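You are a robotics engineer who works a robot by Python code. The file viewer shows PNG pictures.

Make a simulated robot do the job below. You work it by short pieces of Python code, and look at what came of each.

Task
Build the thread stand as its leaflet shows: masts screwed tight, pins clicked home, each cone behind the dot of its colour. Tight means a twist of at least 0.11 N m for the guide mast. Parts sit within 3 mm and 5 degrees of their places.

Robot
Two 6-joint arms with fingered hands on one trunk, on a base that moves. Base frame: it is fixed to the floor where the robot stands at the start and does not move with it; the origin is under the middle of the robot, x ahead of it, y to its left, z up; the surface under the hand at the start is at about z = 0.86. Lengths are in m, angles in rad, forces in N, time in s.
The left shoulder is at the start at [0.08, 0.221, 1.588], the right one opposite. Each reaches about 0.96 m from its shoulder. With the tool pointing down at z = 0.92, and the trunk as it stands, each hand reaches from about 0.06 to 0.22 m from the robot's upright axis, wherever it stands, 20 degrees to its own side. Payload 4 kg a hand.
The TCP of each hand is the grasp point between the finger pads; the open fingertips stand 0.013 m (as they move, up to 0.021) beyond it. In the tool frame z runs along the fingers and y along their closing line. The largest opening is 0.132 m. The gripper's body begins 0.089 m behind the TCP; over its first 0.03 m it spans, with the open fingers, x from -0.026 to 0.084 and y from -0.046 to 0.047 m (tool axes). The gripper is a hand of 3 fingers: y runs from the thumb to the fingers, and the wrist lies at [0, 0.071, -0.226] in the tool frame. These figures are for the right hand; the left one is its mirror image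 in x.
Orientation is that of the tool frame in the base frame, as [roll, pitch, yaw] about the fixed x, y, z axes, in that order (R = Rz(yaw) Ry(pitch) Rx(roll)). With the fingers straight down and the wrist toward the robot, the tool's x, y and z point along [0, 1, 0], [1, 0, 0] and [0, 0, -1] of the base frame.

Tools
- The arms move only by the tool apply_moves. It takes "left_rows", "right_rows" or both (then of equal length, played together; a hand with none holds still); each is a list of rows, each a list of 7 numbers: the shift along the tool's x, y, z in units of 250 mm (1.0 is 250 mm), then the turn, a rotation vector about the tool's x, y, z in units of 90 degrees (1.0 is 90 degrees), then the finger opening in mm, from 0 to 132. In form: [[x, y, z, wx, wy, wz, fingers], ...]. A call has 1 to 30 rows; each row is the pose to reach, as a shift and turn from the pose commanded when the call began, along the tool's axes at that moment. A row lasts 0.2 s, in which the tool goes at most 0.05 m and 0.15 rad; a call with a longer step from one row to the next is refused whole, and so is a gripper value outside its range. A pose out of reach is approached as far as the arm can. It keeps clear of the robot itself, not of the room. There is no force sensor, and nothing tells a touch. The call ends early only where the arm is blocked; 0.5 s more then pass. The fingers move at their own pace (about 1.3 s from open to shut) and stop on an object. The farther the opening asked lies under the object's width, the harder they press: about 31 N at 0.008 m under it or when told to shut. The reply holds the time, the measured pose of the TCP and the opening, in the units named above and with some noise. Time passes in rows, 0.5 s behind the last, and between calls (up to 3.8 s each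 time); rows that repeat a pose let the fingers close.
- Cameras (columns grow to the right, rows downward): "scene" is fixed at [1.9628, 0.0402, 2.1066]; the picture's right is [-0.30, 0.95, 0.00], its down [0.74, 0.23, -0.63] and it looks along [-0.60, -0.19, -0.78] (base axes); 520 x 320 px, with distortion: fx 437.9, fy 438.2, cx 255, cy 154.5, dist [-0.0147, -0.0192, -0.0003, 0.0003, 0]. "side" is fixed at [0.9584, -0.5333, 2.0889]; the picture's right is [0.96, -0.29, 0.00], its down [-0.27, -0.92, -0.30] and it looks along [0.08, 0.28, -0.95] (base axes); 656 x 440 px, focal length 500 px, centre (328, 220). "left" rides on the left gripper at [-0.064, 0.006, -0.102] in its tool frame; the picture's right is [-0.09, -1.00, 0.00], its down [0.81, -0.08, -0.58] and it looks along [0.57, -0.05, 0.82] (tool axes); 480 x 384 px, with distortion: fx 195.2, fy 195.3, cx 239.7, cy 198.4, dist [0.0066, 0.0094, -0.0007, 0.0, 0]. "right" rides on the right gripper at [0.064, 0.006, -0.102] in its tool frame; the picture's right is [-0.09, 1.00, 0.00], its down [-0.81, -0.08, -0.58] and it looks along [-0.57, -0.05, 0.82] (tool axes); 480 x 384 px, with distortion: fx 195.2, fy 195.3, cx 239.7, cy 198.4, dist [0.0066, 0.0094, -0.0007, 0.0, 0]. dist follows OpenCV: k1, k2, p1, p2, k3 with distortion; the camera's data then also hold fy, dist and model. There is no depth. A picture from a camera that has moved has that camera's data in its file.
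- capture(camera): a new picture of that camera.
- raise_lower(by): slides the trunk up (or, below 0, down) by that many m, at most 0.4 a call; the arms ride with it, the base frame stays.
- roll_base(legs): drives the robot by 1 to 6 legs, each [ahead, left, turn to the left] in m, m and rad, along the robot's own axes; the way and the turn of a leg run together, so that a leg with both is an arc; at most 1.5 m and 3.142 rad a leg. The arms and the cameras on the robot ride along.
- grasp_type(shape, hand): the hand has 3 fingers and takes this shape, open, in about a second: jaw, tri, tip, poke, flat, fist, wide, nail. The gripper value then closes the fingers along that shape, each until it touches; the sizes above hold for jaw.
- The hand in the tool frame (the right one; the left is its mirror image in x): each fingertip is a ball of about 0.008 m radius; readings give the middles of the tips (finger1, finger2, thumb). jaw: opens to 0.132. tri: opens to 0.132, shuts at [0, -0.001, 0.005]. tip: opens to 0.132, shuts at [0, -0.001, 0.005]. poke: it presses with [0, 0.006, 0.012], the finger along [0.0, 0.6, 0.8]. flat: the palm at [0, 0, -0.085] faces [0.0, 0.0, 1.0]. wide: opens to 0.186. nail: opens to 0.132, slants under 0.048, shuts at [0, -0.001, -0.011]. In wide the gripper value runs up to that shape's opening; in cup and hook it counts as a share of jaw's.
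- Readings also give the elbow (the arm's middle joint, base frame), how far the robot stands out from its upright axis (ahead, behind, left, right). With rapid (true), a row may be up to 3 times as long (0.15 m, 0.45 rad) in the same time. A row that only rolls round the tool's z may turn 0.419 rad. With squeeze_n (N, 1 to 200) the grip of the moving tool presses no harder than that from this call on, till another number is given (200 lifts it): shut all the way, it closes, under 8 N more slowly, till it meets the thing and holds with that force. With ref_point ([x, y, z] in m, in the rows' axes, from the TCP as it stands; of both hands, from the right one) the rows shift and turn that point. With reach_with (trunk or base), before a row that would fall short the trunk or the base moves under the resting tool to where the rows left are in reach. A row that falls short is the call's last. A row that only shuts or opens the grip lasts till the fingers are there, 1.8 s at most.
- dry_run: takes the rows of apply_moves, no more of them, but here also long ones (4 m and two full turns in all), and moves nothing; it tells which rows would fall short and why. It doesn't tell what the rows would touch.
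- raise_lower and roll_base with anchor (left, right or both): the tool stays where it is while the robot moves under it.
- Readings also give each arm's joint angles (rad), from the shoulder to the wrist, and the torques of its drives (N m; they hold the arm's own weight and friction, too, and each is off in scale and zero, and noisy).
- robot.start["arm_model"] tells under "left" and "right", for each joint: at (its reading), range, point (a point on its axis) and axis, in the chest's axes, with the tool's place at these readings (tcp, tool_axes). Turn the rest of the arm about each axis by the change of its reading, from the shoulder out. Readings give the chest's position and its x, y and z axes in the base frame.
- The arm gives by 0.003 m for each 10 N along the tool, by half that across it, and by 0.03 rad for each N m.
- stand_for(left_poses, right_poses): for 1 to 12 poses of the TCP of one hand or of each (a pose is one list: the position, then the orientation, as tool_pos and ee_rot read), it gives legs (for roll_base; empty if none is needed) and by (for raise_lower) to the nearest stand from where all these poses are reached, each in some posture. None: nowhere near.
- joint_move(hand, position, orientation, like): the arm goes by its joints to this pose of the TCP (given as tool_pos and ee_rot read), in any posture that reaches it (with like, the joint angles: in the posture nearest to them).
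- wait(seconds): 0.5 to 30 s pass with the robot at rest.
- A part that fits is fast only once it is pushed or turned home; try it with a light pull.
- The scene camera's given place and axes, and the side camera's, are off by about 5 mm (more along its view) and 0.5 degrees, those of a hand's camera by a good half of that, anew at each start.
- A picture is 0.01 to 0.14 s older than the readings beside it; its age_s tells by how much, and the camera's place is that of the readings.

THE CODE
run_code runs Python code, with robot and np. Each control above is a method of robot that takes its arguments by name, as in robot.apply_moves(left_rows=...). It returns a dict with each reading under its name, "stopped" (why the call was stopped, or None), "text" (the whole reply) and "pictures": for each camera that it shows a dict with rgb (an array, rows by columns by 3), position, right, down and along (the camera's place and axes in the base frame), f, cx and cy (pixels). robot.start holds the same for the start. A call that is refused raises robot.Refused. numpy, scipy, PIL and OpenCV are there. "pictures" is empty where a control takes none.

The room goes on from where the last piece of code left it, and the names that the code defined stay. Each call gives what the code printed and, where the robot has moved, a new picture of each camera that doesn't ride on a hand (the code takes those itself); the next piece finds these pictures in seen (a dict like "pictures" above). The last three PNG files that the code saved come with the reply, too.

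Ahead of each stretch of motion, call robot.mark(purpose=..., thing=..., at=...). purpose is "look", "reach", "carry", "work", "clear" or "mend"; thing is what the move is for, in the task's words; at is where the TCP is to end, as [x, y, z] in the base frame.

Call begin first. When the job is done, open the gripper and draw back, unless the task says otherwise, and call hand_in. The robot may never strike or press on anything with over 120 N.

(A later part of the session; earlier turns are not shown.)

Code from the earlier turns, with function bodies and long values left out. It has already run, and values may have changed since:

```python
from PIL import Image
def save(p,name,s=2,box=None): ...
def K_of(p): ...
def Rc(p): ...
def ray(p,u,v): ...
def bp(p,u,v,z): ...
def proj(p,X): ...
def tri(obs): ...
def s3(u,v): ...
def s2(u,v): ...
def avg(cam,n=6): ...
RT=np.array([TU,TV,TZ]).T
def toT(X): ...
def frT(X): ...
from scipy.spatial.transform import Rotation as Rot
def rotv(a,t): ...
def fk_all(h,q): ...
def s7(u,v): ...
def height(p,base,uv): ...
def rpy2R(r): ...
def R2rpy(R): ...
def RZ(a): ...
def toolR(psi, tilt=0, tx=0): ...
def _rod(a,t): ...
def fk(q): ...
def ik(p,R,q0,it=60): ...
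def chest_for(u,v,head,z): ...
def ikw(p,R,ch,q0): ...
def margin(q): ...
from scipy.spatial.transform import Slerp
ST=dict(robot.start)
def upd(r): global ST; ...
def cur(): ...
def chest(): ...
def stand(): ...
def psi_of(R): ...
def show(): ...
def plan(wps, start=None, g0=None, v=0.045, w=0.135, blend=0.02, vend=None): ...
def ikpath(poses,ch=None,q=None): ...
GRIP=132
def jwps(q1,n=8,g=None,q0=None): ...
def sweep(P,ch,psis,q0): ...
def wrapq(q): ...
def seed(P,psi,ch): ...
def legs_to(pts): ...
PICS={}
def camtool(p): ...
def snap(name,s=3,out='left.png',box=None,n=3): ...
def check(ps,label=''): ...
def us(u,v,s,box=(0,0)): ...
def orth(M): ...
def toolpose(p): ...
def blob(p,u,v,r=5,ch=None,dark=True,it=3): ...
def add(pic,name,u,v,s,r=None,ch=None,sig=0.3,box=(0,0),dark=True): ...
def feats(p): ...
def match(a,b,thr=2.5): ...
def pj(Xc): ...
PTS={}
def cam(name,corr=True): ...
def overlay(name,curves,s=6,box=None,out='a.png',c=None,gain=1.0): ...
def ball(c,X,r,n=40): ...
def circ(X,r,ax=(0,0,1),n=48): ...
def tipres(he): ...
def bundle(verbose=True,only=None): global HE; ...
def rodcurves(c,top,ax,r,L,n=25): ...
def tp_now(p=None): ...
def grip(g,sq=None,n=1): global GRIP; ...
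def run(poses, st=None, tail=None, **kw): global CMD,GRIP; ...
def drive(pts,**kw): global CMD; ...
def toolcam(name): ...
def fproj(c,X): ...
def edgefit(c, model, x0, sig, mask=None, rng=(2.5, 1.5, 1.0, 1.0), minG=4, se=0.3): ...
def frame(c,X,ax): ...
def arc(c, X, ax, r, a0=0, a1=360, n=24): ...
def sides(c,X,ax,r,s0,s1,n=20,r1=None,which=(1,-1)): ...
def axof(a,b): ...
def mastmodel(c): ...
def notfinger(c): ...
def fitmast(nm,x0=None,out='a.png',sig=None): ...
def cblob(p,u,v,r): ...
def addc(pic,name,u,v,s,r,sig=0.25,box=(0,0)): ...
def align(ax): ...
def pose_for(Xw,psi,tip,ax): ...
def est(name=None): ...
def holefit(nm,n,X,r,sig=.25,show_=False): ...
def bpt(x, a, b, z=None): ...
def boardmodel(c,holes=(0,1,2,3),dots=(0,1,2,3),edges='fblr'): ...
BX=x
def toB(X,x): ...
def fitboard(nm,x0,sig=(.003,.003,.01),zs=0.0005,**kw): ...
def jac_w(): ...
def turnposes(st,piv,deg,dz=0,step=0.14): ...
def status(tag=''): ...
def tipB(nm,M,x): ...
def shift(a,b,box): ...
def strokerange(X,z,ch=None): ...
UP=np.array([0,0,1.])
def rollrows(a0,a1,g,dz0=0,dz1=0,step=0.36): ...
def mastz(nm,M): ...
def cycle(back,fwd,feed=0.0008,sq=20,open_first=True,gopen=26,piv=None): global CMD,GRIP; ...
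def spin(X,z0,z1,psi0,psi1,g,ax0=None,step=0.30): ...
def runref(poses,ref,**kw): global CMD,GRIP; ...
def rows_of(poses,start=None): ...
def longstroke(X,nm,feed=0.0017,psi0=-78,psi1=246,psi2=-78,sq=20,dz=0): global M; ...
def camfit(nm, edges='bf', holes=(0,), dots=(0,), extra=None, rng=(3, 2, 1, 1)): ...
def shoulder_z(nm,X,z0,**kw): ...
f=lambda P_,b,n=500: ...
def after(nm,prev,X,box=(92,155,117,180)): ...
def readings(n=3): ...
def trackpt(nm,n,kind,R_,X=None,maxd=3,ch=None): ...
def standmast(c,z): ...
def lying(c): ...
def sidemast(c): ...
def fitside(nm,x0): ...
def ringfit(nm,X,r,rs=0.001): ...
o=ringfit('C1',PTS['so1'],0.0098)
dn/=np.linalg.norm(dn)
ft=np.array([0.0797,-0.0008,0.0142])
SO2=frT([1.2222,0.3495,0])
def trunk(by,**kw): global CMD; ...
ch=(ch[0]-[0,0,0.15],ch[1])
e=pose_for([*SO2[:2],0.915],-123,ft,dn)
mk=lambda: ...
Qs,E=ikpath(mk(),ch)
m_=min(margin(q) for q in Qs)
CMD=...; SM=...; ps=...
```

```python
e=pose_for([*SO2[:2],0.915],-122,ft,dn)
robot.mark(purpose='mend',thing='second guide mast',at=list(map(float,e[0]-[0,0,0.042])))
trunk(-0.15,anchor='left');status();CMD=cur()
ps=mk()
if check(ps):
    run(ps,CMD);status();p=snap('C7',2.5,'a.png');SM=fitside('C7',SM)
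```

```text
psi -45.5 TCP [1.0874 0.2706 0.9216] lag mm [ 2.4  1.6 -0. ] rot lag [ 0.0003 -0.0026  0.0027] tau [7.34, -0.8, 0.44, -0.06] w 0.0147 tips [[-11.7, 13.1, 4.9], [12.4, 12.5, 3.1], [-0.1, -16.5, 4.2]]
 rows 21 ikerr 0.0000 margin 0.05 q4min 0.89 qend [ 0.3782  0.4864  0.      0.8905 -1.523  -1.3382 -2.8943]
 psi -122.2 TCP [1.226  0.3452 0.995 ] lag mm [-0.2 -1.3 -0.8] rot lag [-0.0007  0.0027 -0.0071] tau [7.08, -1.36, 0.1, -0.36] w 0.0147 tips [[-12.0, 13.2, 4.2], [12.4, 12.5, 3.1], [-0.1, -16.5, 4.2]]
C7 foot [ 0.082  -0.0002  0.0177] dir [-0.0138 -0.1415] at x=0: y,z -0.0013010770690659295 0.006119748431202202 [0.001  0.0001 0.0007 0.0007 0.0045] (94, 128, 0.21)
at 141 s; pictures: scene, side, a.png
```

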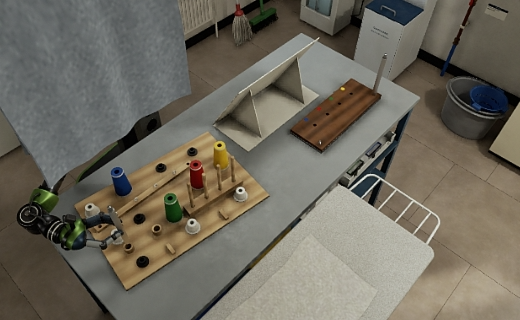

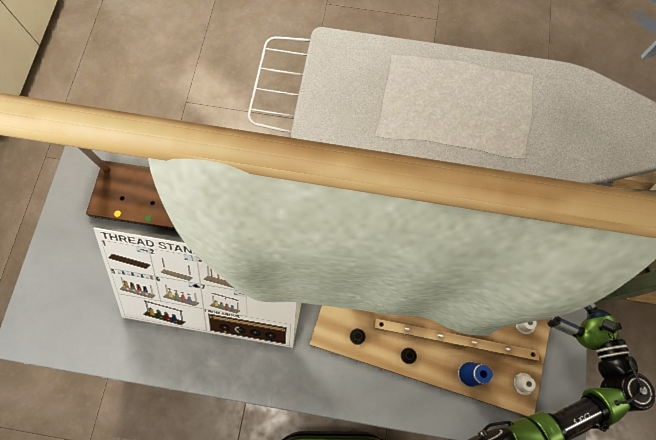

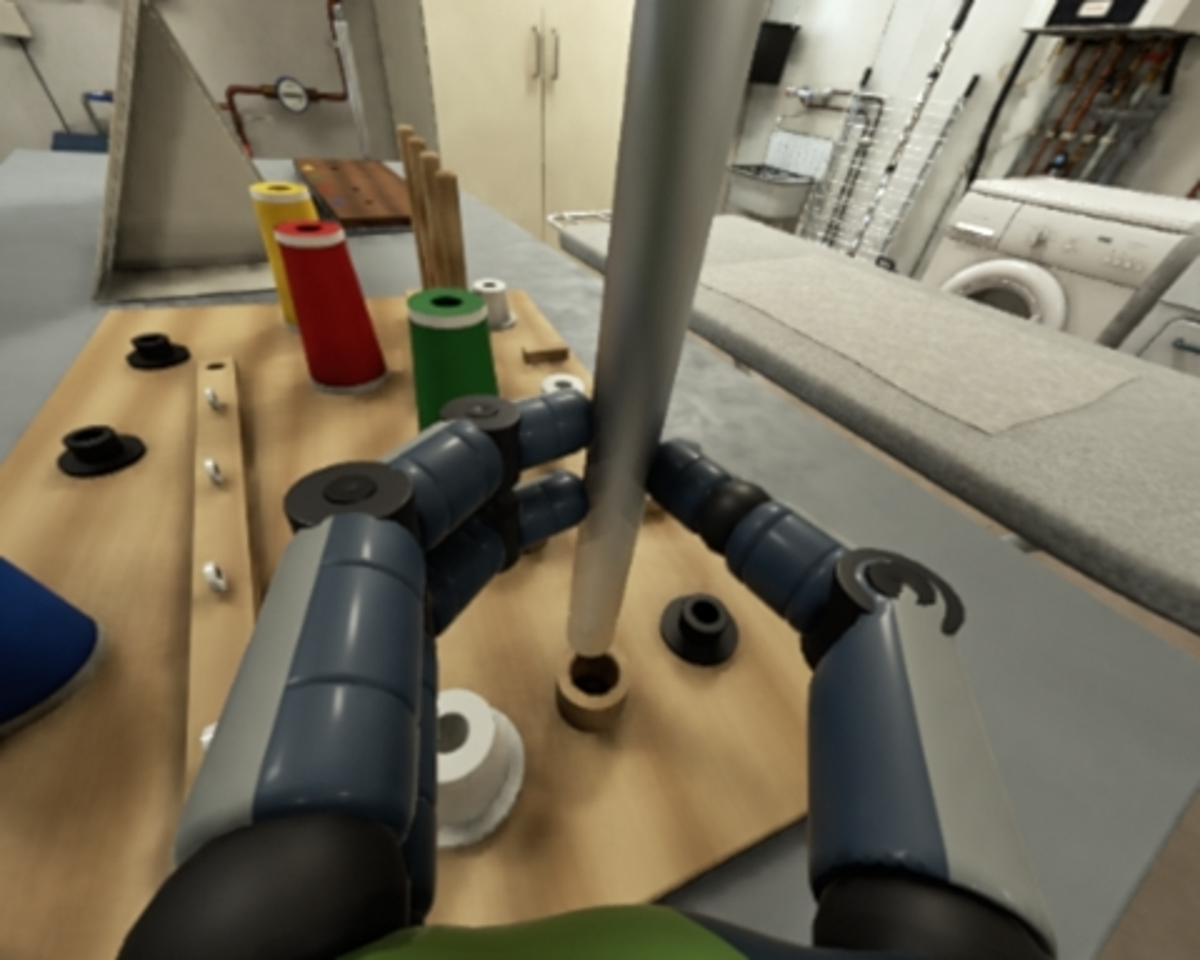

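```python
add('C7','grn',448,301,2.5,sig=.4);add('C7','red',310,228,2.5,sig=.4);add('C7','w2',563,387,2.5,sig=.4);add('C7','w1',488,285,2.5,sig=.5);add('C7','so2',594,675,2.5,sig=.5);add('C7','w3',451,733,2.5,sig=.8)
add('C7','p4top',447,175,2.5,sig=.7);add('C7','p3top',428,155,2.5,sig=.7);add('C7','p2top',415,141,2.5,sig=.7);add('C7','p1top',404,127,2.5,sig=.7)
trackpt('C3','w1','e',0.0055,X=bp(cam('C3'),*us(731,219,2.5),0.903))
bundle(only=['so2','grn','red','w1','w2','w3','p1top','p2top','p3top','p4top'])
c=toolcam('C7');x,sd,info=edgefit(c,sidemast(c),[0.08,0,0.016,-0.014,-0.13],[.0006,.003,.003,.04,.04],notfinger(c),rng=(3,2,1,1));print(x,sd,info);SM=x
c=cam('C7');fw_=c['t']+c['R']@x[:3];a_=np.array([-1,x[3],x[4]]);a_/=np.linalg.norm(a_);print('foot',toT(fw_),'up',RT.T@c['R']@a_)
def rim(xx): return [arc(c,[xx[0],xx[1],xx[2]],[0,0,-1],0.0097,-130,130,20),arc(c,[xx[0],xx[1],xx[2]],[0,0,-1],xx[3],-130,130,20)]
xr,sd,info=edgefit(c,rim,[*PTS['so2'],0.0135],[.002,.002,.0004,.001]);print(toT(xr[:3]),xr[3],info)
overlay('C7',[a for a,_ in rim(xr)]+[circ(fw_,0.0089)]+[circ([fw_[0],fw_[1],xr[2]],0.0089,n=12)],14,(207,230,267,300),'a.png');
```

```text
w1 [0.3 0.5]; HE [-0.0013  0.0032  0.001  -0.0045  0.0071 -0.0018] sd [0.0004 0.0003 0.0004 0.001  0.0015 0.0014] rms 0.64 prior rms 0.43 tips 1.1
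grn [1.0499 0.3579 0.9728] sd [0.0003 0.0004 0.0005] res 1.2
p1top [0.8285 0.4047 1.0174] sd [0.0009 0.001  0.0012] res 0.0
p2top [0.8826 0.3978 1.0163] sd [0.0009 0.0009 0.0011] res 0.4
p3top [0.936  0.3901 1.0166] sd [0.0006 0.0008 0.0008] res 0.9
p4top [0.9903 0.383  1.0164] sd [0.0005 0.0006 0.0006] res 0.6
red [0.9089 0.3156 0.9725] sd [0.0004 0.0005 0.0006] res 1.1
so2 [1.2233 0.35   0.8882] sd [0.0006 0.0005 0.0006] res 0.9
w1 [0.8465 0.4571 0.9035] sd [0.0006 0.0007 0.0014] res 1.1
w2 [1.0377 0.434  0.902 ] sd [0.0004 0.0005 0.0008] res 1.9
w3 [1.2242 0.2926 0.9025] sd [0.0004 0.0004 0.0006] res 0.8
[ 0.0806  0.      0.0172 -0.0149 -0.1359] [0.0005 0.0001 0.0004 0.0006 0.0034] (91, 128, 0.22)
foot [1.2189 0.3483 0.9131] up [0.031  0.0058 0.9995]
[1.2225 0.3502 0.8885] 0.014898609849407829 (40, 40, 0.3)
at 141 s; pictures: a.png
```

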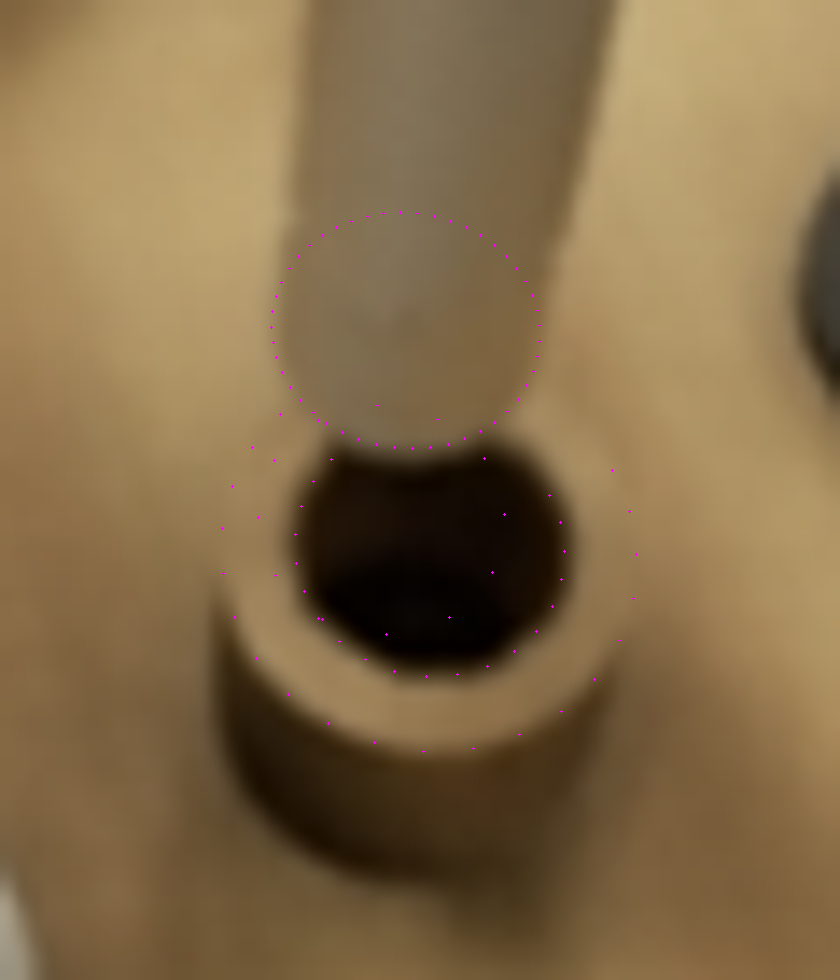

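```python
st=est('C7');ft=SM[:3];dn=-np.array([-1,SM[3],SM[4]]);dn/=np.linalg.norm(dn)
def upright(st,tip,dn):
    # orientation nearest to st that makes the part's axis point straight down
    w=st[1]@dn;v=np.cross(w,-UP);return rotv(v,np.arctan2(np.linalg.norm(v),-w[2]))@st[1]
Ru=upright(st,ft,dn)
ps=[(np.array([xr[0],xr[1],z])-Ru@ft,Ru,GRIP) for z in (0.903,0.895,0.890,0.885,0.879,0.8745,0.872)]
check(ps);run(ps,st);status();p=snap('C8',2,'a.png');SM2=fitside('C8',SM)
c=cam('C8');print('foot by old in-hand pose',toT(c['t']+c['R']@ft))
```

```text
rows 7 ikerr 0.0000 margin 0.16 q4min 0.67 qend [ 0.3754  0.5497  0.      0.6674 -1.5604 -1.3269 -2.7016]
 psi -122.0 TCP [1.2274 0.3475 0.955 ] lag mm [0.3 1.6 0.8] rot lag [-0.0013 -0.0003  0.001 ] tau [5.82, -1.35, -0.12, -0.4] w 0.0147 tips [[-12.0, 13.2, 4.2], [12.4, 12.5, 3.1], [-0.1, -16.5, 4.2]]
C8 foot [ 0.0759 -0.0001  0.0178] dir [-0.0142 -0.1463] at x=0: y,z -0.00122376297437438 0.006727202757715043 [0.001  0.0001 0.0008 0.0009 0.0056] (81, 128, 0.22)
foot by old in-hand pose [1.2234 0.3504 0.8728]
at 143 s; pictures: scene, side, a.png
```

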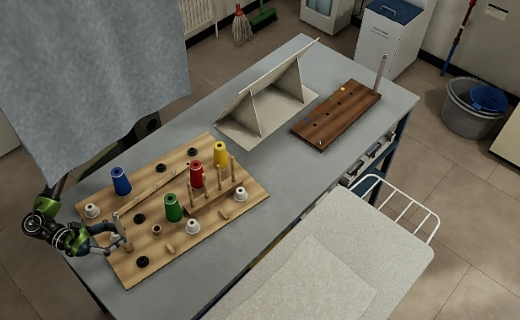

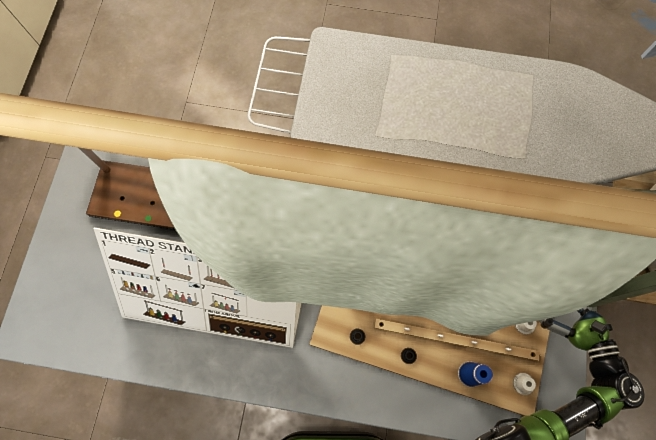

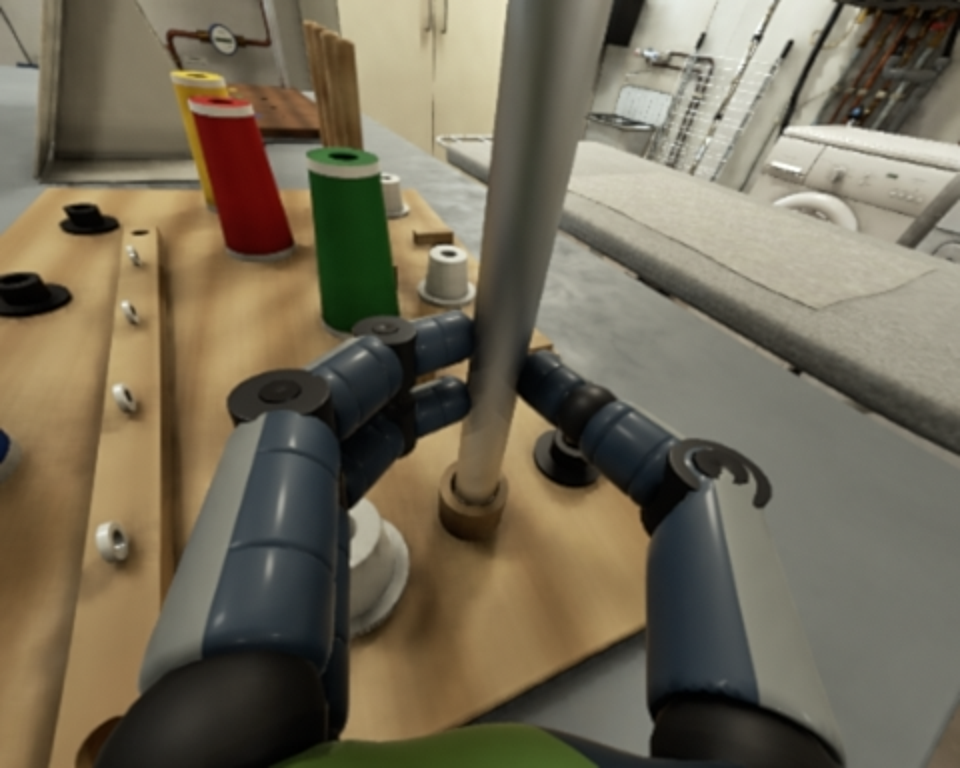

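```python
AXm=frT([1.2228,0.3498,0]);GP=np.array([0.0008,0.003,0.004]);BETA=np.radians(3);AXP=np.array([0,-np.sin(BETA),np.cos(BETA)])
g=pose_for([AXm[0],AXm[1],1.022],-60,GP,AXP)
R1=Slerp([0,1],Rot.from_matrix([CMD[1],g[1]]))(0.12).as_matrix()
ps=[(*CMD,50)]+plan([(np.array([AXm[0],AXm[1],1.025])-R1@GP,R1,50),(*g,40)],start=CMD,g0=50,v=0.04,w=0.13,blend=0.02)
if check(ps):
    print(np.array([(np.array([AXm[0],AXm[1],1.069])-p_)@R_ for p_,R_,_ in ps[::2]]))
    run(ps,CMD);status();p=snap('C9',2,'a.png')
    M,im=fitmast('C9',[0.001,0.005,-0.027,0,-0.05,0.0092,0.18,0.005,0.0168],out='b.png',sig=[.002,.003,.002,.05,.05,.0001,.0003,.0001,.0002]);print('at grip level',M[:3]+axof(*M[3:5])*(0.004-M[2]));c=cam('C9');print(toT(c['t']+c['R']@M[:3]),RT.T@c['R']@axof(*M[3:5]))
```

```text
rows 16 ikerr 0.0000 margin 0.13 q4min 0.67 qend [ 0.7272  0.4826  0.      1.5925 -0.6126 -1.7716 -2.152 ]
[[-0.1145 -0.0027 -0.0098]
 [-0.0535 -0.0023 -0.0108]
 [-0.0385 -0.0041 -0.0166]
 [-0.0335 -0.0061 -0.0251]
 [-0.0267 -0.0063 -0.0325]
 [-0.0185 -0.0045 -0.0382]
 [-0.0098 -0.0009 -0.0418]
 [-0.0011  0.0041 -0.043 ]]
 psi -59.8 TCP [1.2212 0.3544 1.0259] lag mm [0.7 2.2 0.1] rot lag [-0.0049 -0.004   0.003 ] tau [6.65, -0.6, 0.42, -0.01] w 0.0416 tips [[-12.6, 27.9, 5.3], [11.6, 28.0, 4.7], [-0.2, -29.6, 3.9]]
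C9 [ 0.0029  0.0047 -0.0243  0.0022 -0.0566  0.0092  0.18    0.005   0.0168] (100, 118, 0.27) 
   sd [0.0005 0.     0.0006 0.002  0.0006 0.0001 0.0003 0.0001 0.0002] tip [ 0.0033 -0.0055  0.1554]
at grip level [0.0029 0.0031 0.004 ]
[1.2251 0.3519 1.0503] [ 0.0035  0.0007 -1.    ]
at 148 s; pictures: scene, side, a.png, b.png
```

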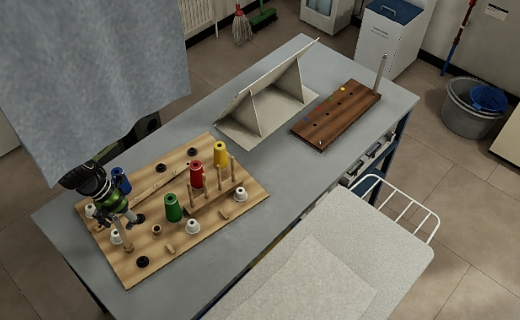

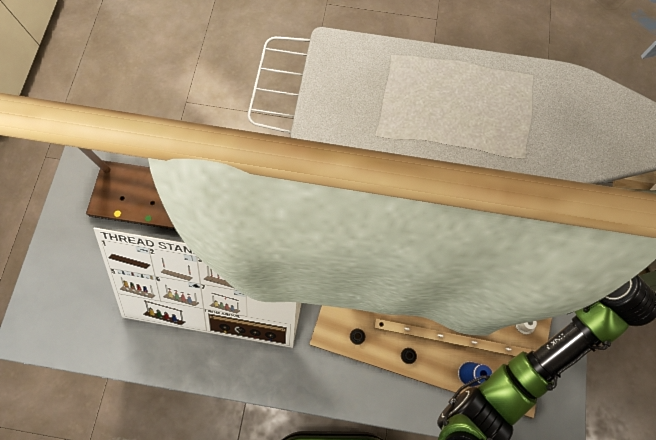

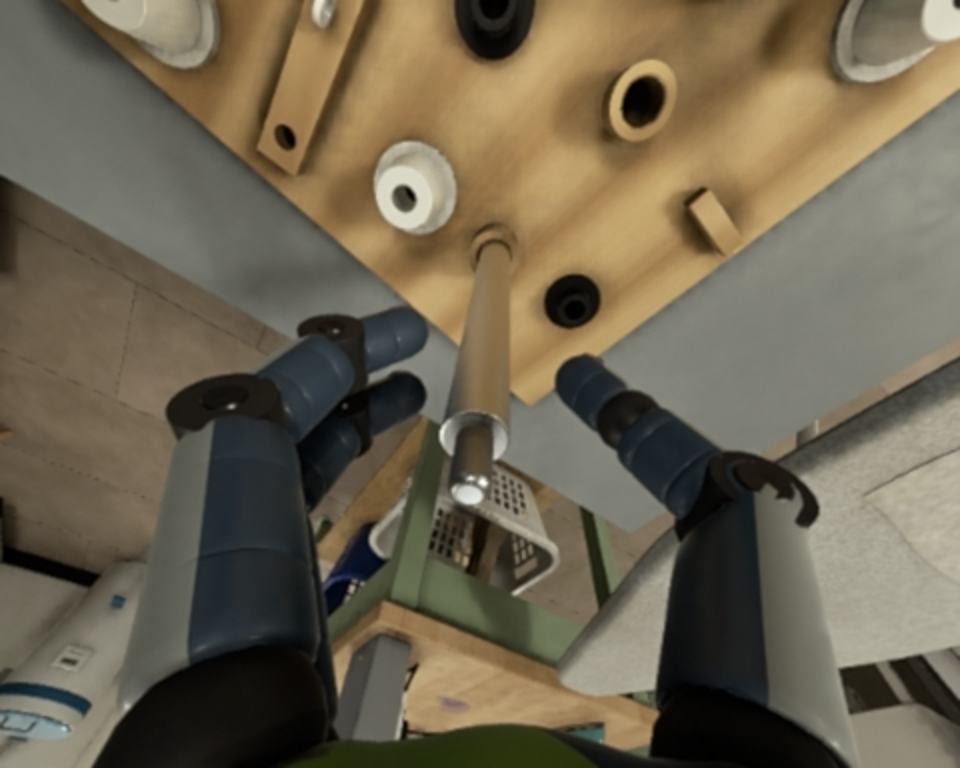

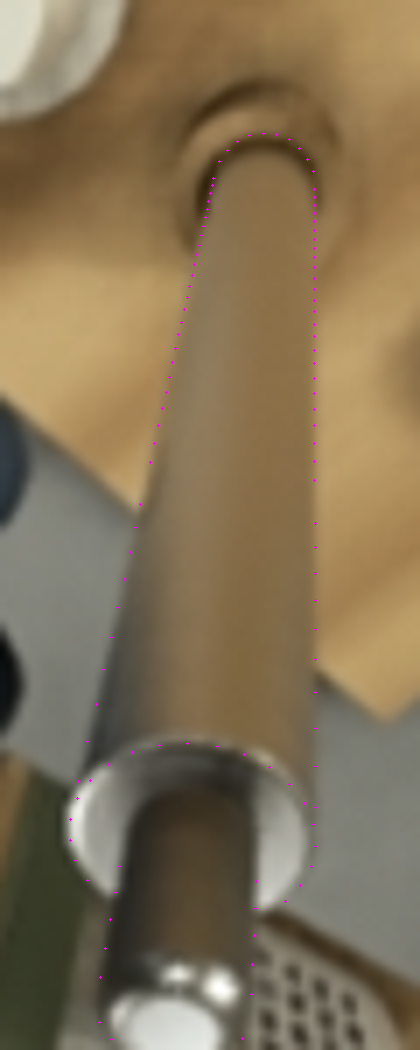

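```python
ps=[(CMD[0]+CMD[1][:,0]*0.001,CMD[1],30)]
run(ps,CMD,tail=5.5);status();p=snap('C10',2,'a.png')
MS=[.002,.003,.002,.05,.05,.00005,.0003,.0001,.0002]
M,im=fitmast('C10',[0.0,0.005,-0.0265,0,-0.05,0.009,0.18,0.0049,0.0166],out=None,sig=MS)
```

```text
psi -59.8 TCP [1.2225 0.3534 1.0251] lag mm [ 1.1  0.7 -0.7] rot lag [-0.0076 -0.0033  0.004 ] tau [6.82, -0.74, 0.65, -0.05] w 0.0141 tips [[-12.1, 9.1, 2.8], [11.4, 12.5, 4.3], [0.2, -11.5, 0.6]]
C10 [ 0.0014  0.0056 -0.0277  0.0015 -0.0616  0.009   0.18    0.0049  0.0166] (87, 118, 0.3) 
   sd [0.0004 0.     0.0004 0.0018 0.0005 0.     0.0003 0.     0.0001] tip [ 0.0016 -0.0054  0.152 ]
at 149 s; pictures: scene, side, a.png
```

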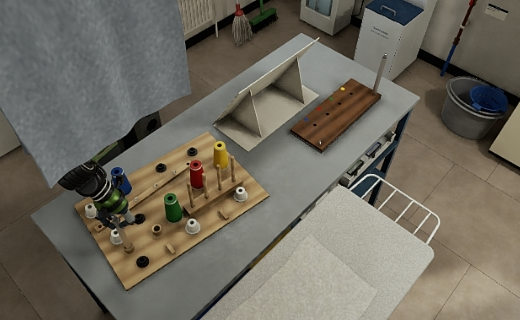

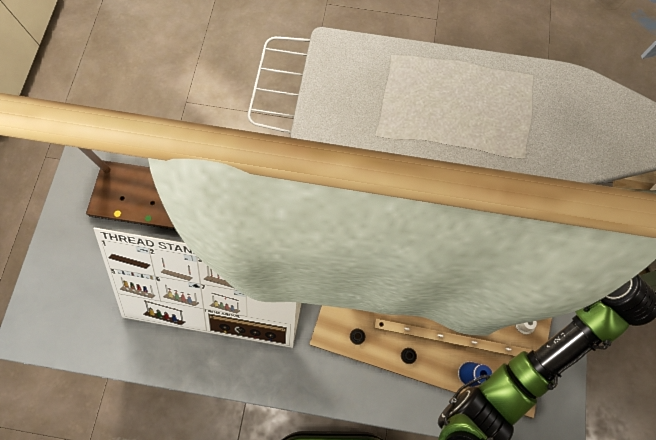

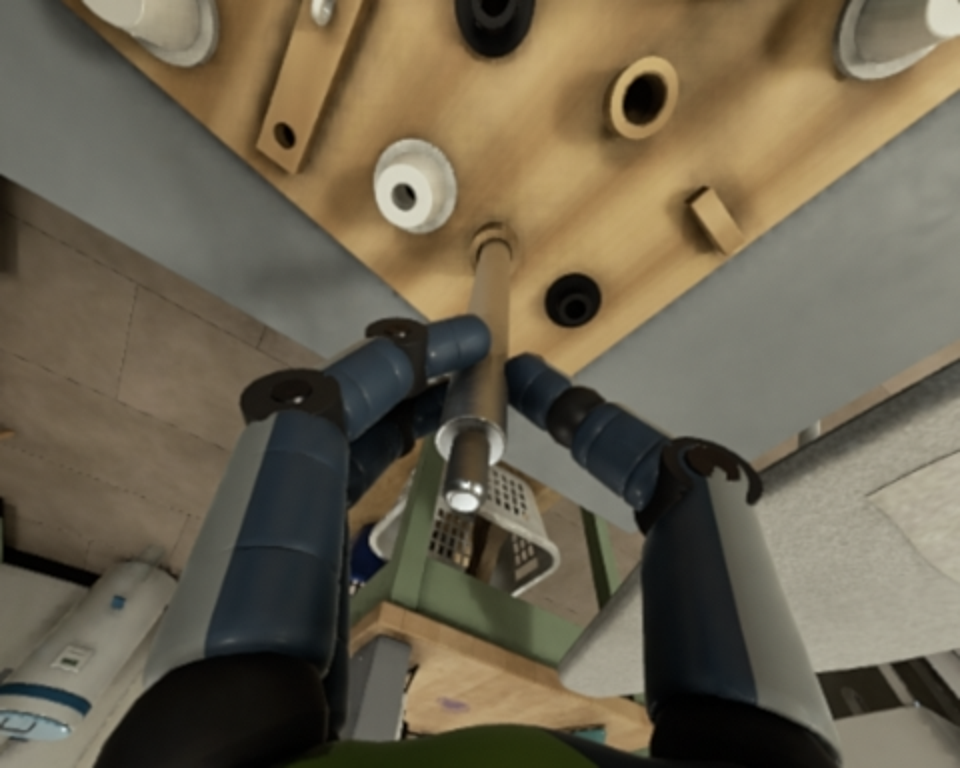

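```python
run([(CMD[0]+[0,0,0.007],CMD[1],GRIP)],CMD);status();snap('C11',2,None);M,_=fitmast('C11',M,out=None,sig=MS)
upd(robot.wait(seconds=2));status();snap('C12',2,'a.png');M,_=fitmast('C12',M,out=None,sig=MS)
print('finger1',shift(PICS['C11'],PICS['C12'],(205,152,240,190)),'peg',shift(PICS['C11'],PICS['C12'],(218,235,245,260)),'thumb',shift(PICS['C11'],PICS['C12'],(258,172,290,210)))
```

```text
psi -59.8 TCP [1.22   0.3536 1.0339] lag mm [-1.4  0.9  1.1] rot lag [-0.0076 -0.0033  0.004 ] tau [6.76, -0.84, 0.51, -0.1] w 0.0141 tips [[-12.1, 9.1, 2.8], [11.4, 12.5, 4.3], [0.2, -11.5, 0.6]]
C11 [ 0.0009  0.0058 -0.0278 -0.0012 -0.0656  0.009   0.18    0.0049  0.0168] (85, 118, 0.33) 
   sd [0.0004 0.     0.0004 0.0018 0.0005 0.     0.0003 0.     0.0001] tip [ 0.0007 -0.006   0.1519]
 psi -59.8 TCP [1.2202 0.3538 1.0344] lag mm [-1.1  1.2  1.6] rot lag [-0.0076 -0.0033  0.004 ] tau [6.93, -0.77, 0.64, -0.09] w 0.014 tips [[-12.1, 9.1, 2.8], [11.4, 12.5, 4.3], [0.2, -11.5, 0.6]]
C12 [ 0.0008  0.0057 -0.0279 -0.0039 -0.0654  0.0089  0.1801  0.0048  0.0169] (79, 118, 0.3) 
   sd [0.0004 0.     0.0004 0.0018 0.0006 0.     0.0003 0.0001 0.0001] tip [ 0.0001 -0.006   0.1519]
finger1 [ 0.14 -0.01] peg [0.05 0.16] thumb [-0.04 -0.05]
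at 152 s; pictures: scene, side, a.png
```

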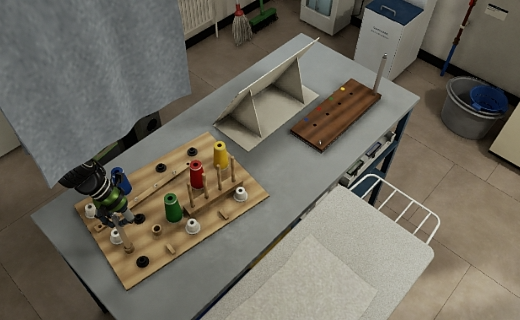

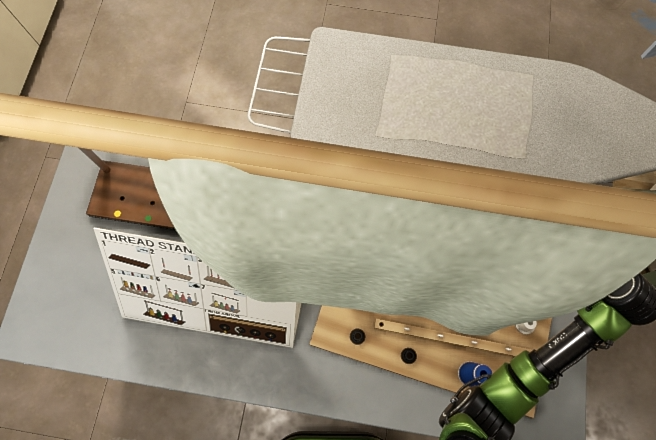

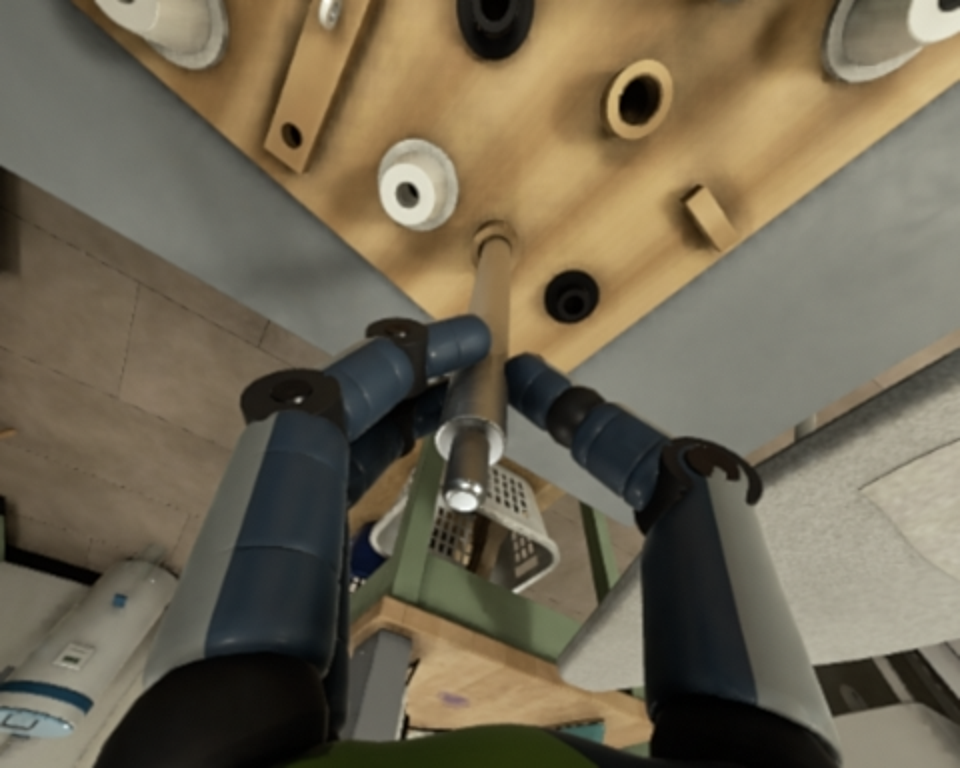

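```python
robot.mark(purpose='carry',thing='second guide mast',at=list(map(float,frT([0.485,0.509,1.045]))))
trunk(0.15);status()
u0,v0,h0=stand();ax=axof(*M[3:5]);tip=M[:3]+ax*M[6]
tgt=pose_for(frT([u0+0.035,v0+0.825,1.035]),-10,tip,ax)
ps=plan([(*tgt,GRIP)],start=CMD,v=0.04)
if check(ps):
    run(ps,CMD);status()
    if ST['left_grip_width']>0.008:
        drive([(0.45,-0.32,8.5)]);show();p=snap('D1',2.5,'a.png');M,_=fitmast('D1',M,out=None,sig=MS)
```

```text
psi -59.9 TCP [1.2213 0.3546 1.1821] lag mm [-0.1  1.9 -0.7] rot lag [-0.0059 -0.0023  0.002 ] tau [6.13, -0.63, 0.58, -0.02] w 0.0136 tips [[-12.1, 9.1, 2.8], [11.4, 12.5, 4.3], [0.0, -10.9, 2.3]]
 rows 10 ikerr 0.0000 margin 0.15 q4min 1.34 qend [ 1.3458  0.647   0.      1.3443 -0.6573 -1.8422 -1.9072]
 psi -10.0 TCP [0.9014 0.4879 1.1873] lag mm [ 0.3 -0.6  0.4] rot lag [0.0008 0.0036 0.0002] tau [7.0, -0.74, 0.4, -0.11] w 0.0136 tips [[-12.1, 9.1, 2.8], [12.5, 11.8, 5.2], [-0.1, -10.9, 1.2]]
t 161.4 TCP(T) [0.4924 0.5059 1.1844] psi -10.7 z(T) [ 0.0628 -0.0098 -0.998 ] grip 0.0126 stand [ 0.454 -0.317  8.112] chest z 1.5874
  q [1.353, 0.641, 0.0, 1.36, -0.656, -1.845, -1.916] tau [2.86, 21.13, -0.08, 6.8, -0.57, 0.55, -0.14]
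D1 [ 0.0015  0.0044 -0.0266 -0.0032 -0.052   0.0088  0.1802  0.0049  0.0168] (94, 118, 0.24) 
   sd [0.0004 0.     0.0004 0.0018 0.0004 0.     0.0003 0.     0.0001] tip [ 0.0009 -0.0049  0.1534]
at 161 s; pictures: scene, side, a.png
```

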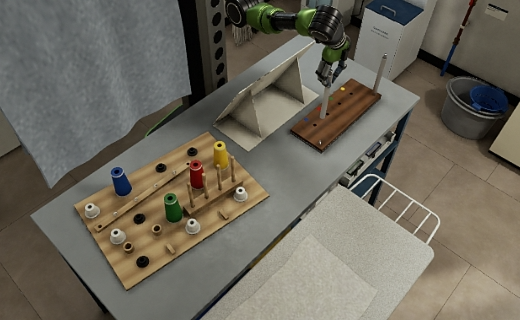

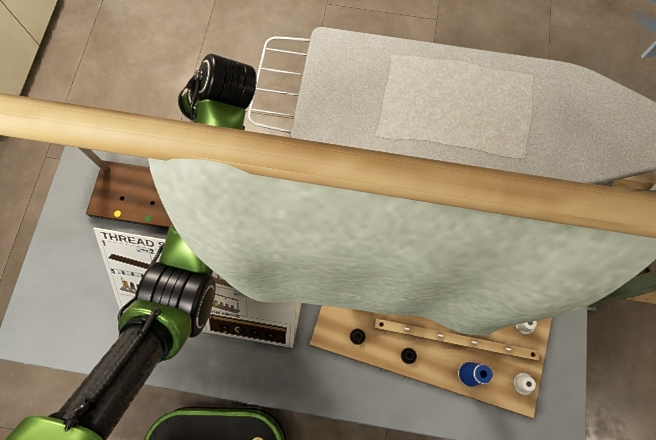

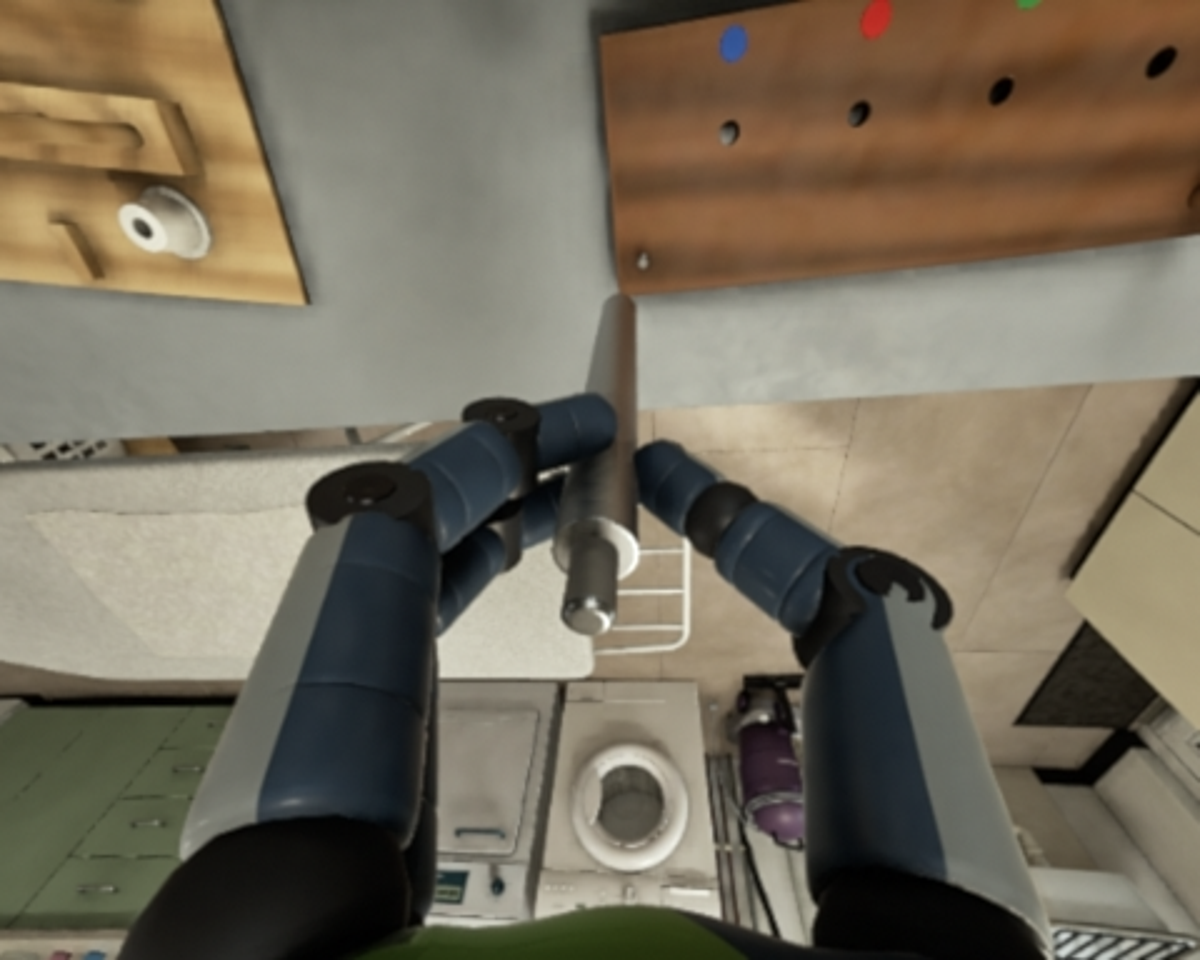

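```python
BX2=fitboard('D1',BX,edges='bfr');c=cam('D1')
print('stud top in board frame',toB(bp(c,*us(643,263,2.5),0.893),BX2))
STUD2=bpt(BX2,0.18,0.0697);print(toT(STUD2))
st=est('D1');ax=axof(*M[3:5]);tip=M[:3]+ax*M[6]
ps=plan([(*pose_for([STUD2[0],STUD2[1],0.915],30,tip,ax),GRIP)],start=st,v=0.035,w=0.12)
if check(ps):
    run(ps,st);status();p=snap('D2',2.5,None,n=4);M,im=fitmast('D2',M,out=None,sig=MS)
    x=fitboard('D2',BX2,edges='br',holes=(3,),dots=(3,));print('tip',tipB('D2',M,x));c=cam('D2');print('axis',RT.T@c['R']@axof(*M[3:5]))
    i2=overlay('D2',[a for a,_ in boardmodel(c)(x)]+[circ(bpt(x,0.18,0.0697,0.893),0.004,n=10)],5,(130,0,330,210),None)
    Image.fromarray(np.hstack([im,i2])).save('a.png');XD2=x
```

```text
D1 board [0.3061 0.4357 0.0164 0.881 ] sd [0.0001 0.0001 0.0006] (84, 228, 0.29)
stud top in board frame [0.1801 0.0692 0.893 ]
[0.4849 0.5083 0.881 ]
 rows 7 ikerr 0.0000 margin 0.09 q4min 0.84 qend [ 1.3717  0.734   0.      0.8421 -0.5664 -1.907  -1.0918]
 psi 29.8 TCP [0.4807 0.5053 1.0713] lag mm [-2.3 -0.2  2.9] rot lag [ 0.0004 -0.0052 -0.0029] tau [6.4, -0.6, -0.05, -0.03] w 0.0126 tips [[-12.6, 9.0, 4.1], [12.5, 11.8, 5.2], [-0.1, -12.0, 2.0]]
D2 [ 0.0036  0.0044 -0.0246 -0.0258 -0.0521  0.0088  0.1803  0.005   0.0166] (96, 118, 0.28) 
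   sd [0.0004 0.     0.0004 0.0019 0.0005 0.     0.0003 0.0001 0.0001] tip [-0.001  -0.005   0.1554]
D2 board [0.3047 0.4363 0.0161 0.8808] sd [0.0001 0.0001 0.0008] (57, 92, 0.19)
tip [0.1803 0.0672 0.9152]
axis [ 0.0149 -0.0181 -0.9997]
at 163 s; pictures: scene, side, a.png
```

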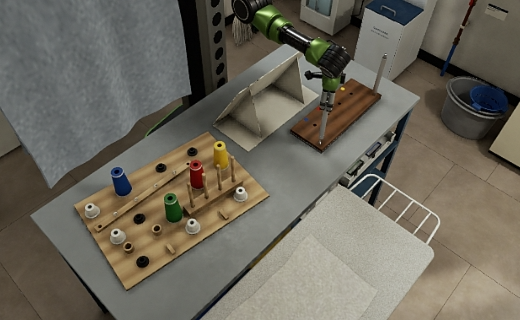

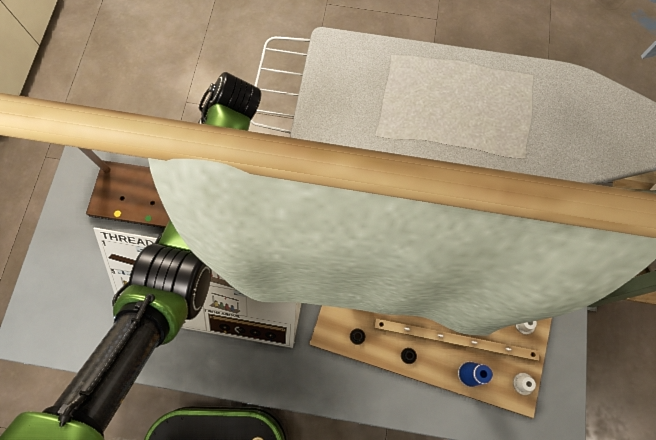

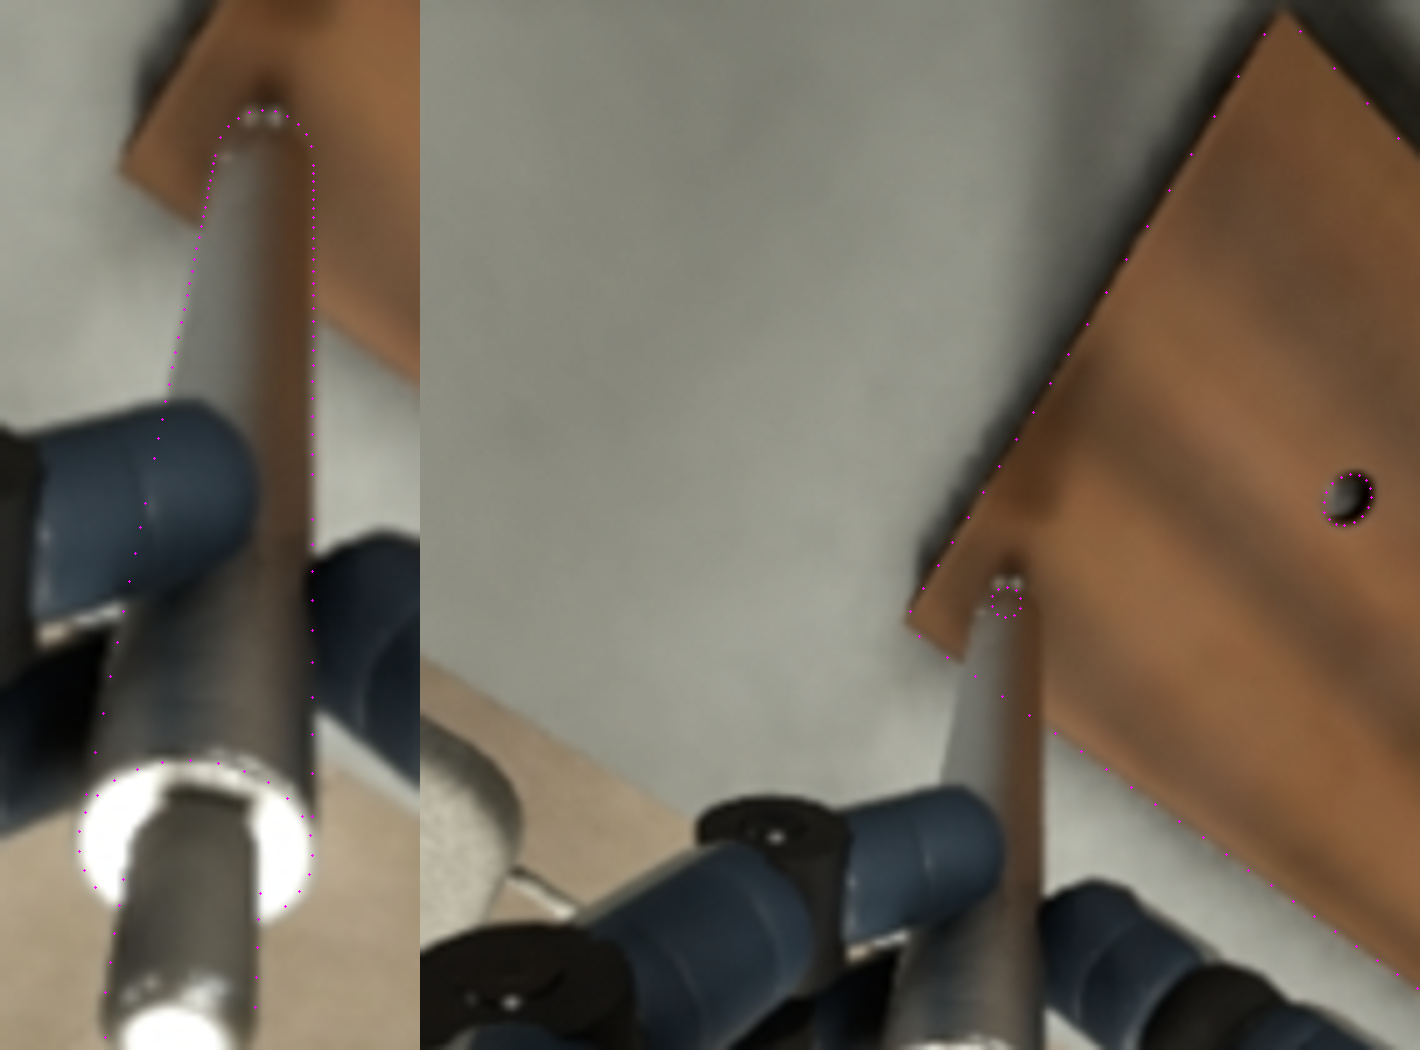

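```python
print('peg shift D1->D2',shift(PICS['D1'],PICS['D2'],(222,225,250,258)))
M=np.array([0.0013,0.0044,-0.0266,-0.004,-0.052,0.0089,0.18,0.0049,0.0168]);ax=axof(*M[3:5]);tip=M[:3]+ax*M[6]
tb=tipB('D2',M,XD2);print(tb)
st=est('D2');dl=RT@np.array([0.18-tb[0],0.0696-tb[1],0]);z0=tb[2]
ps=[(st[0]+dl*f_+[0,0,z-z0],st[1],GRIP) for f_,z in [(0.8,0.908),(1,0.899),(1,0.8945),(1,0.8915),(1,0.889)]]
run(ps,st);status();p=snap('D3',2.5,None,n=4)
x=fitboard('D3',BX2,edges='br',holes=(3,),dots=(3,));print('tip',tipB('D3',M,x),'peg',shift(PICS['D2'],PICS['D3'],(222,225,250,258)))
overlay('D3',[circ(bpt(x,0.18,0.0697,0.893),0.0089,n=24)],12,(215,90,285,160),'a.png',gain=1.5);
```

```text
peg shift D1->D2 [ 0.14 -6.62]
[0.1794 0.0686 0.9175]
 psi 29.8 TCP [0.4819 0.5065 1.044 ] lag mm [1.  0.4 1.8] rot lag [-0.0011 -0.0013 -0.0005] tau [4.79, -0.45, 0.56, 0.09] w 0.0127 tips [[-12.6, 9.0, 4.1], [12.5, 11.8, 5.2], [-0.1, -12.0, 2.0]]
D3 board [0.3057 0.4368 0.0179 0.8809] sd [0.0001 0.0002 0.0008] (52, 92, 0.26)
tip [0.1805 0.0696 0.8908] peg [-0.28  0.86]
at 165 s; pictures: scene, side, a.png
```

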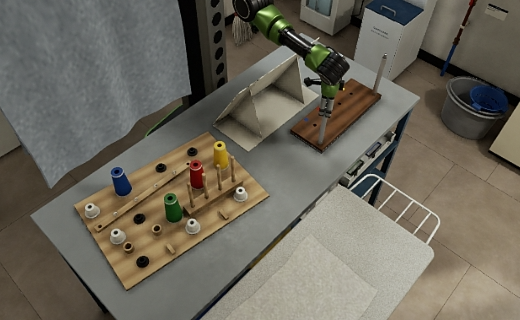

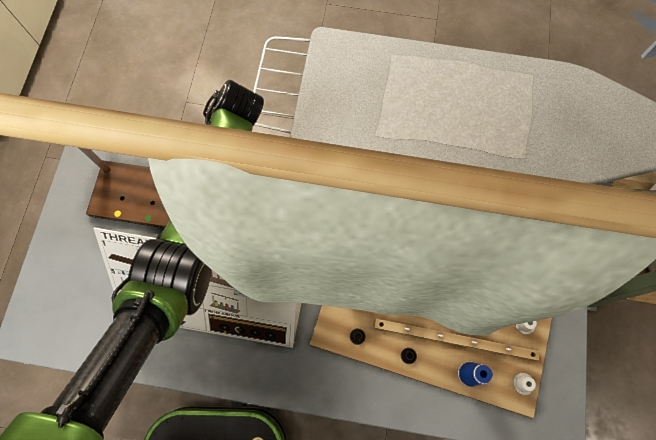

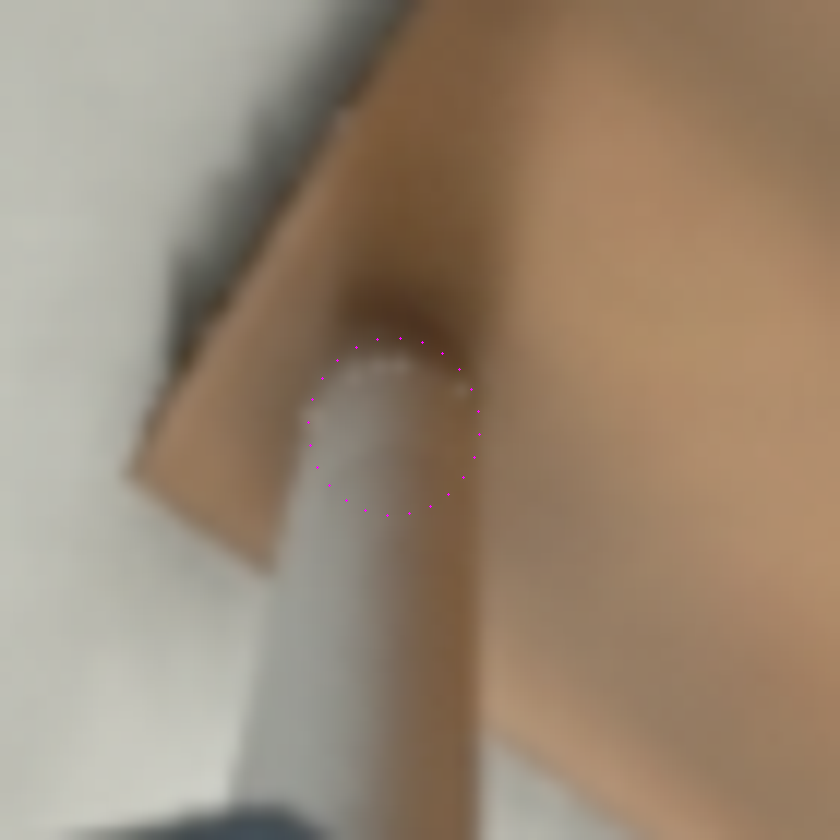

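```python
robot.mark(purpose='work',thing='second guide mast',at=list(map(float,CMD[0])))
PIV=CMD[0]+CMD[1]@(M[:3]+ax*(0.004-M[2]))
ps=turnposes(CMD,PIV,-108,dz=-0.0005);check(ps)
run(ps,CMD);status('pressed');snap('D4',2,None)
run([(CMD[0]+[0,0,0.0045],CMD[1],GRIP)],CMD);status('pulled');snap('D5',2,'a.png')
print('peg',shift(PICS['D4'],PICS['D5'],(222,225,250,258)),'z',toolpose(PICS['D4'])[0][2],toolpose(PICS['D5'])[0][2])
```

```text
rows 15 ikerr 0.0000 margin 0.08 q4min 0.75 qend [ 1.4396  0.4506  0.      1.2465 -0.1307 -1.067  -2.9222]
pressed psi -77.8 TCP [0.4826 0.513  1.0442] lag mm [1.4 1.6 2.5] rot lag [0.0026 0.0043 0.0064] tau [5.33, -0.21, 1.04, -0.1] w 0.0128 tips [[-12.0, 7.3, 2.8], [11.7, 11.1, 2.5], [-0.1, -12.0, 2.0]]
pulled psi -77.9 TCP [0.4827 0.513  1.0444] lag mm [ 1.5  1.6 -1.8] rot lag [-0.0008  0.0056  0.0044] tau [7.96, -0.21, 1.3, -0.04] w 0.0128 tips [[-12.6, 8.1, 3.7], [12.2, 11.8, 3.7], [-0.1, -12.0, 2.0]]
peg [-0.2  -0.49] z 1.043855541910906 1.0440121477536728
at 169 s; pictures: scene, side, a.png
```

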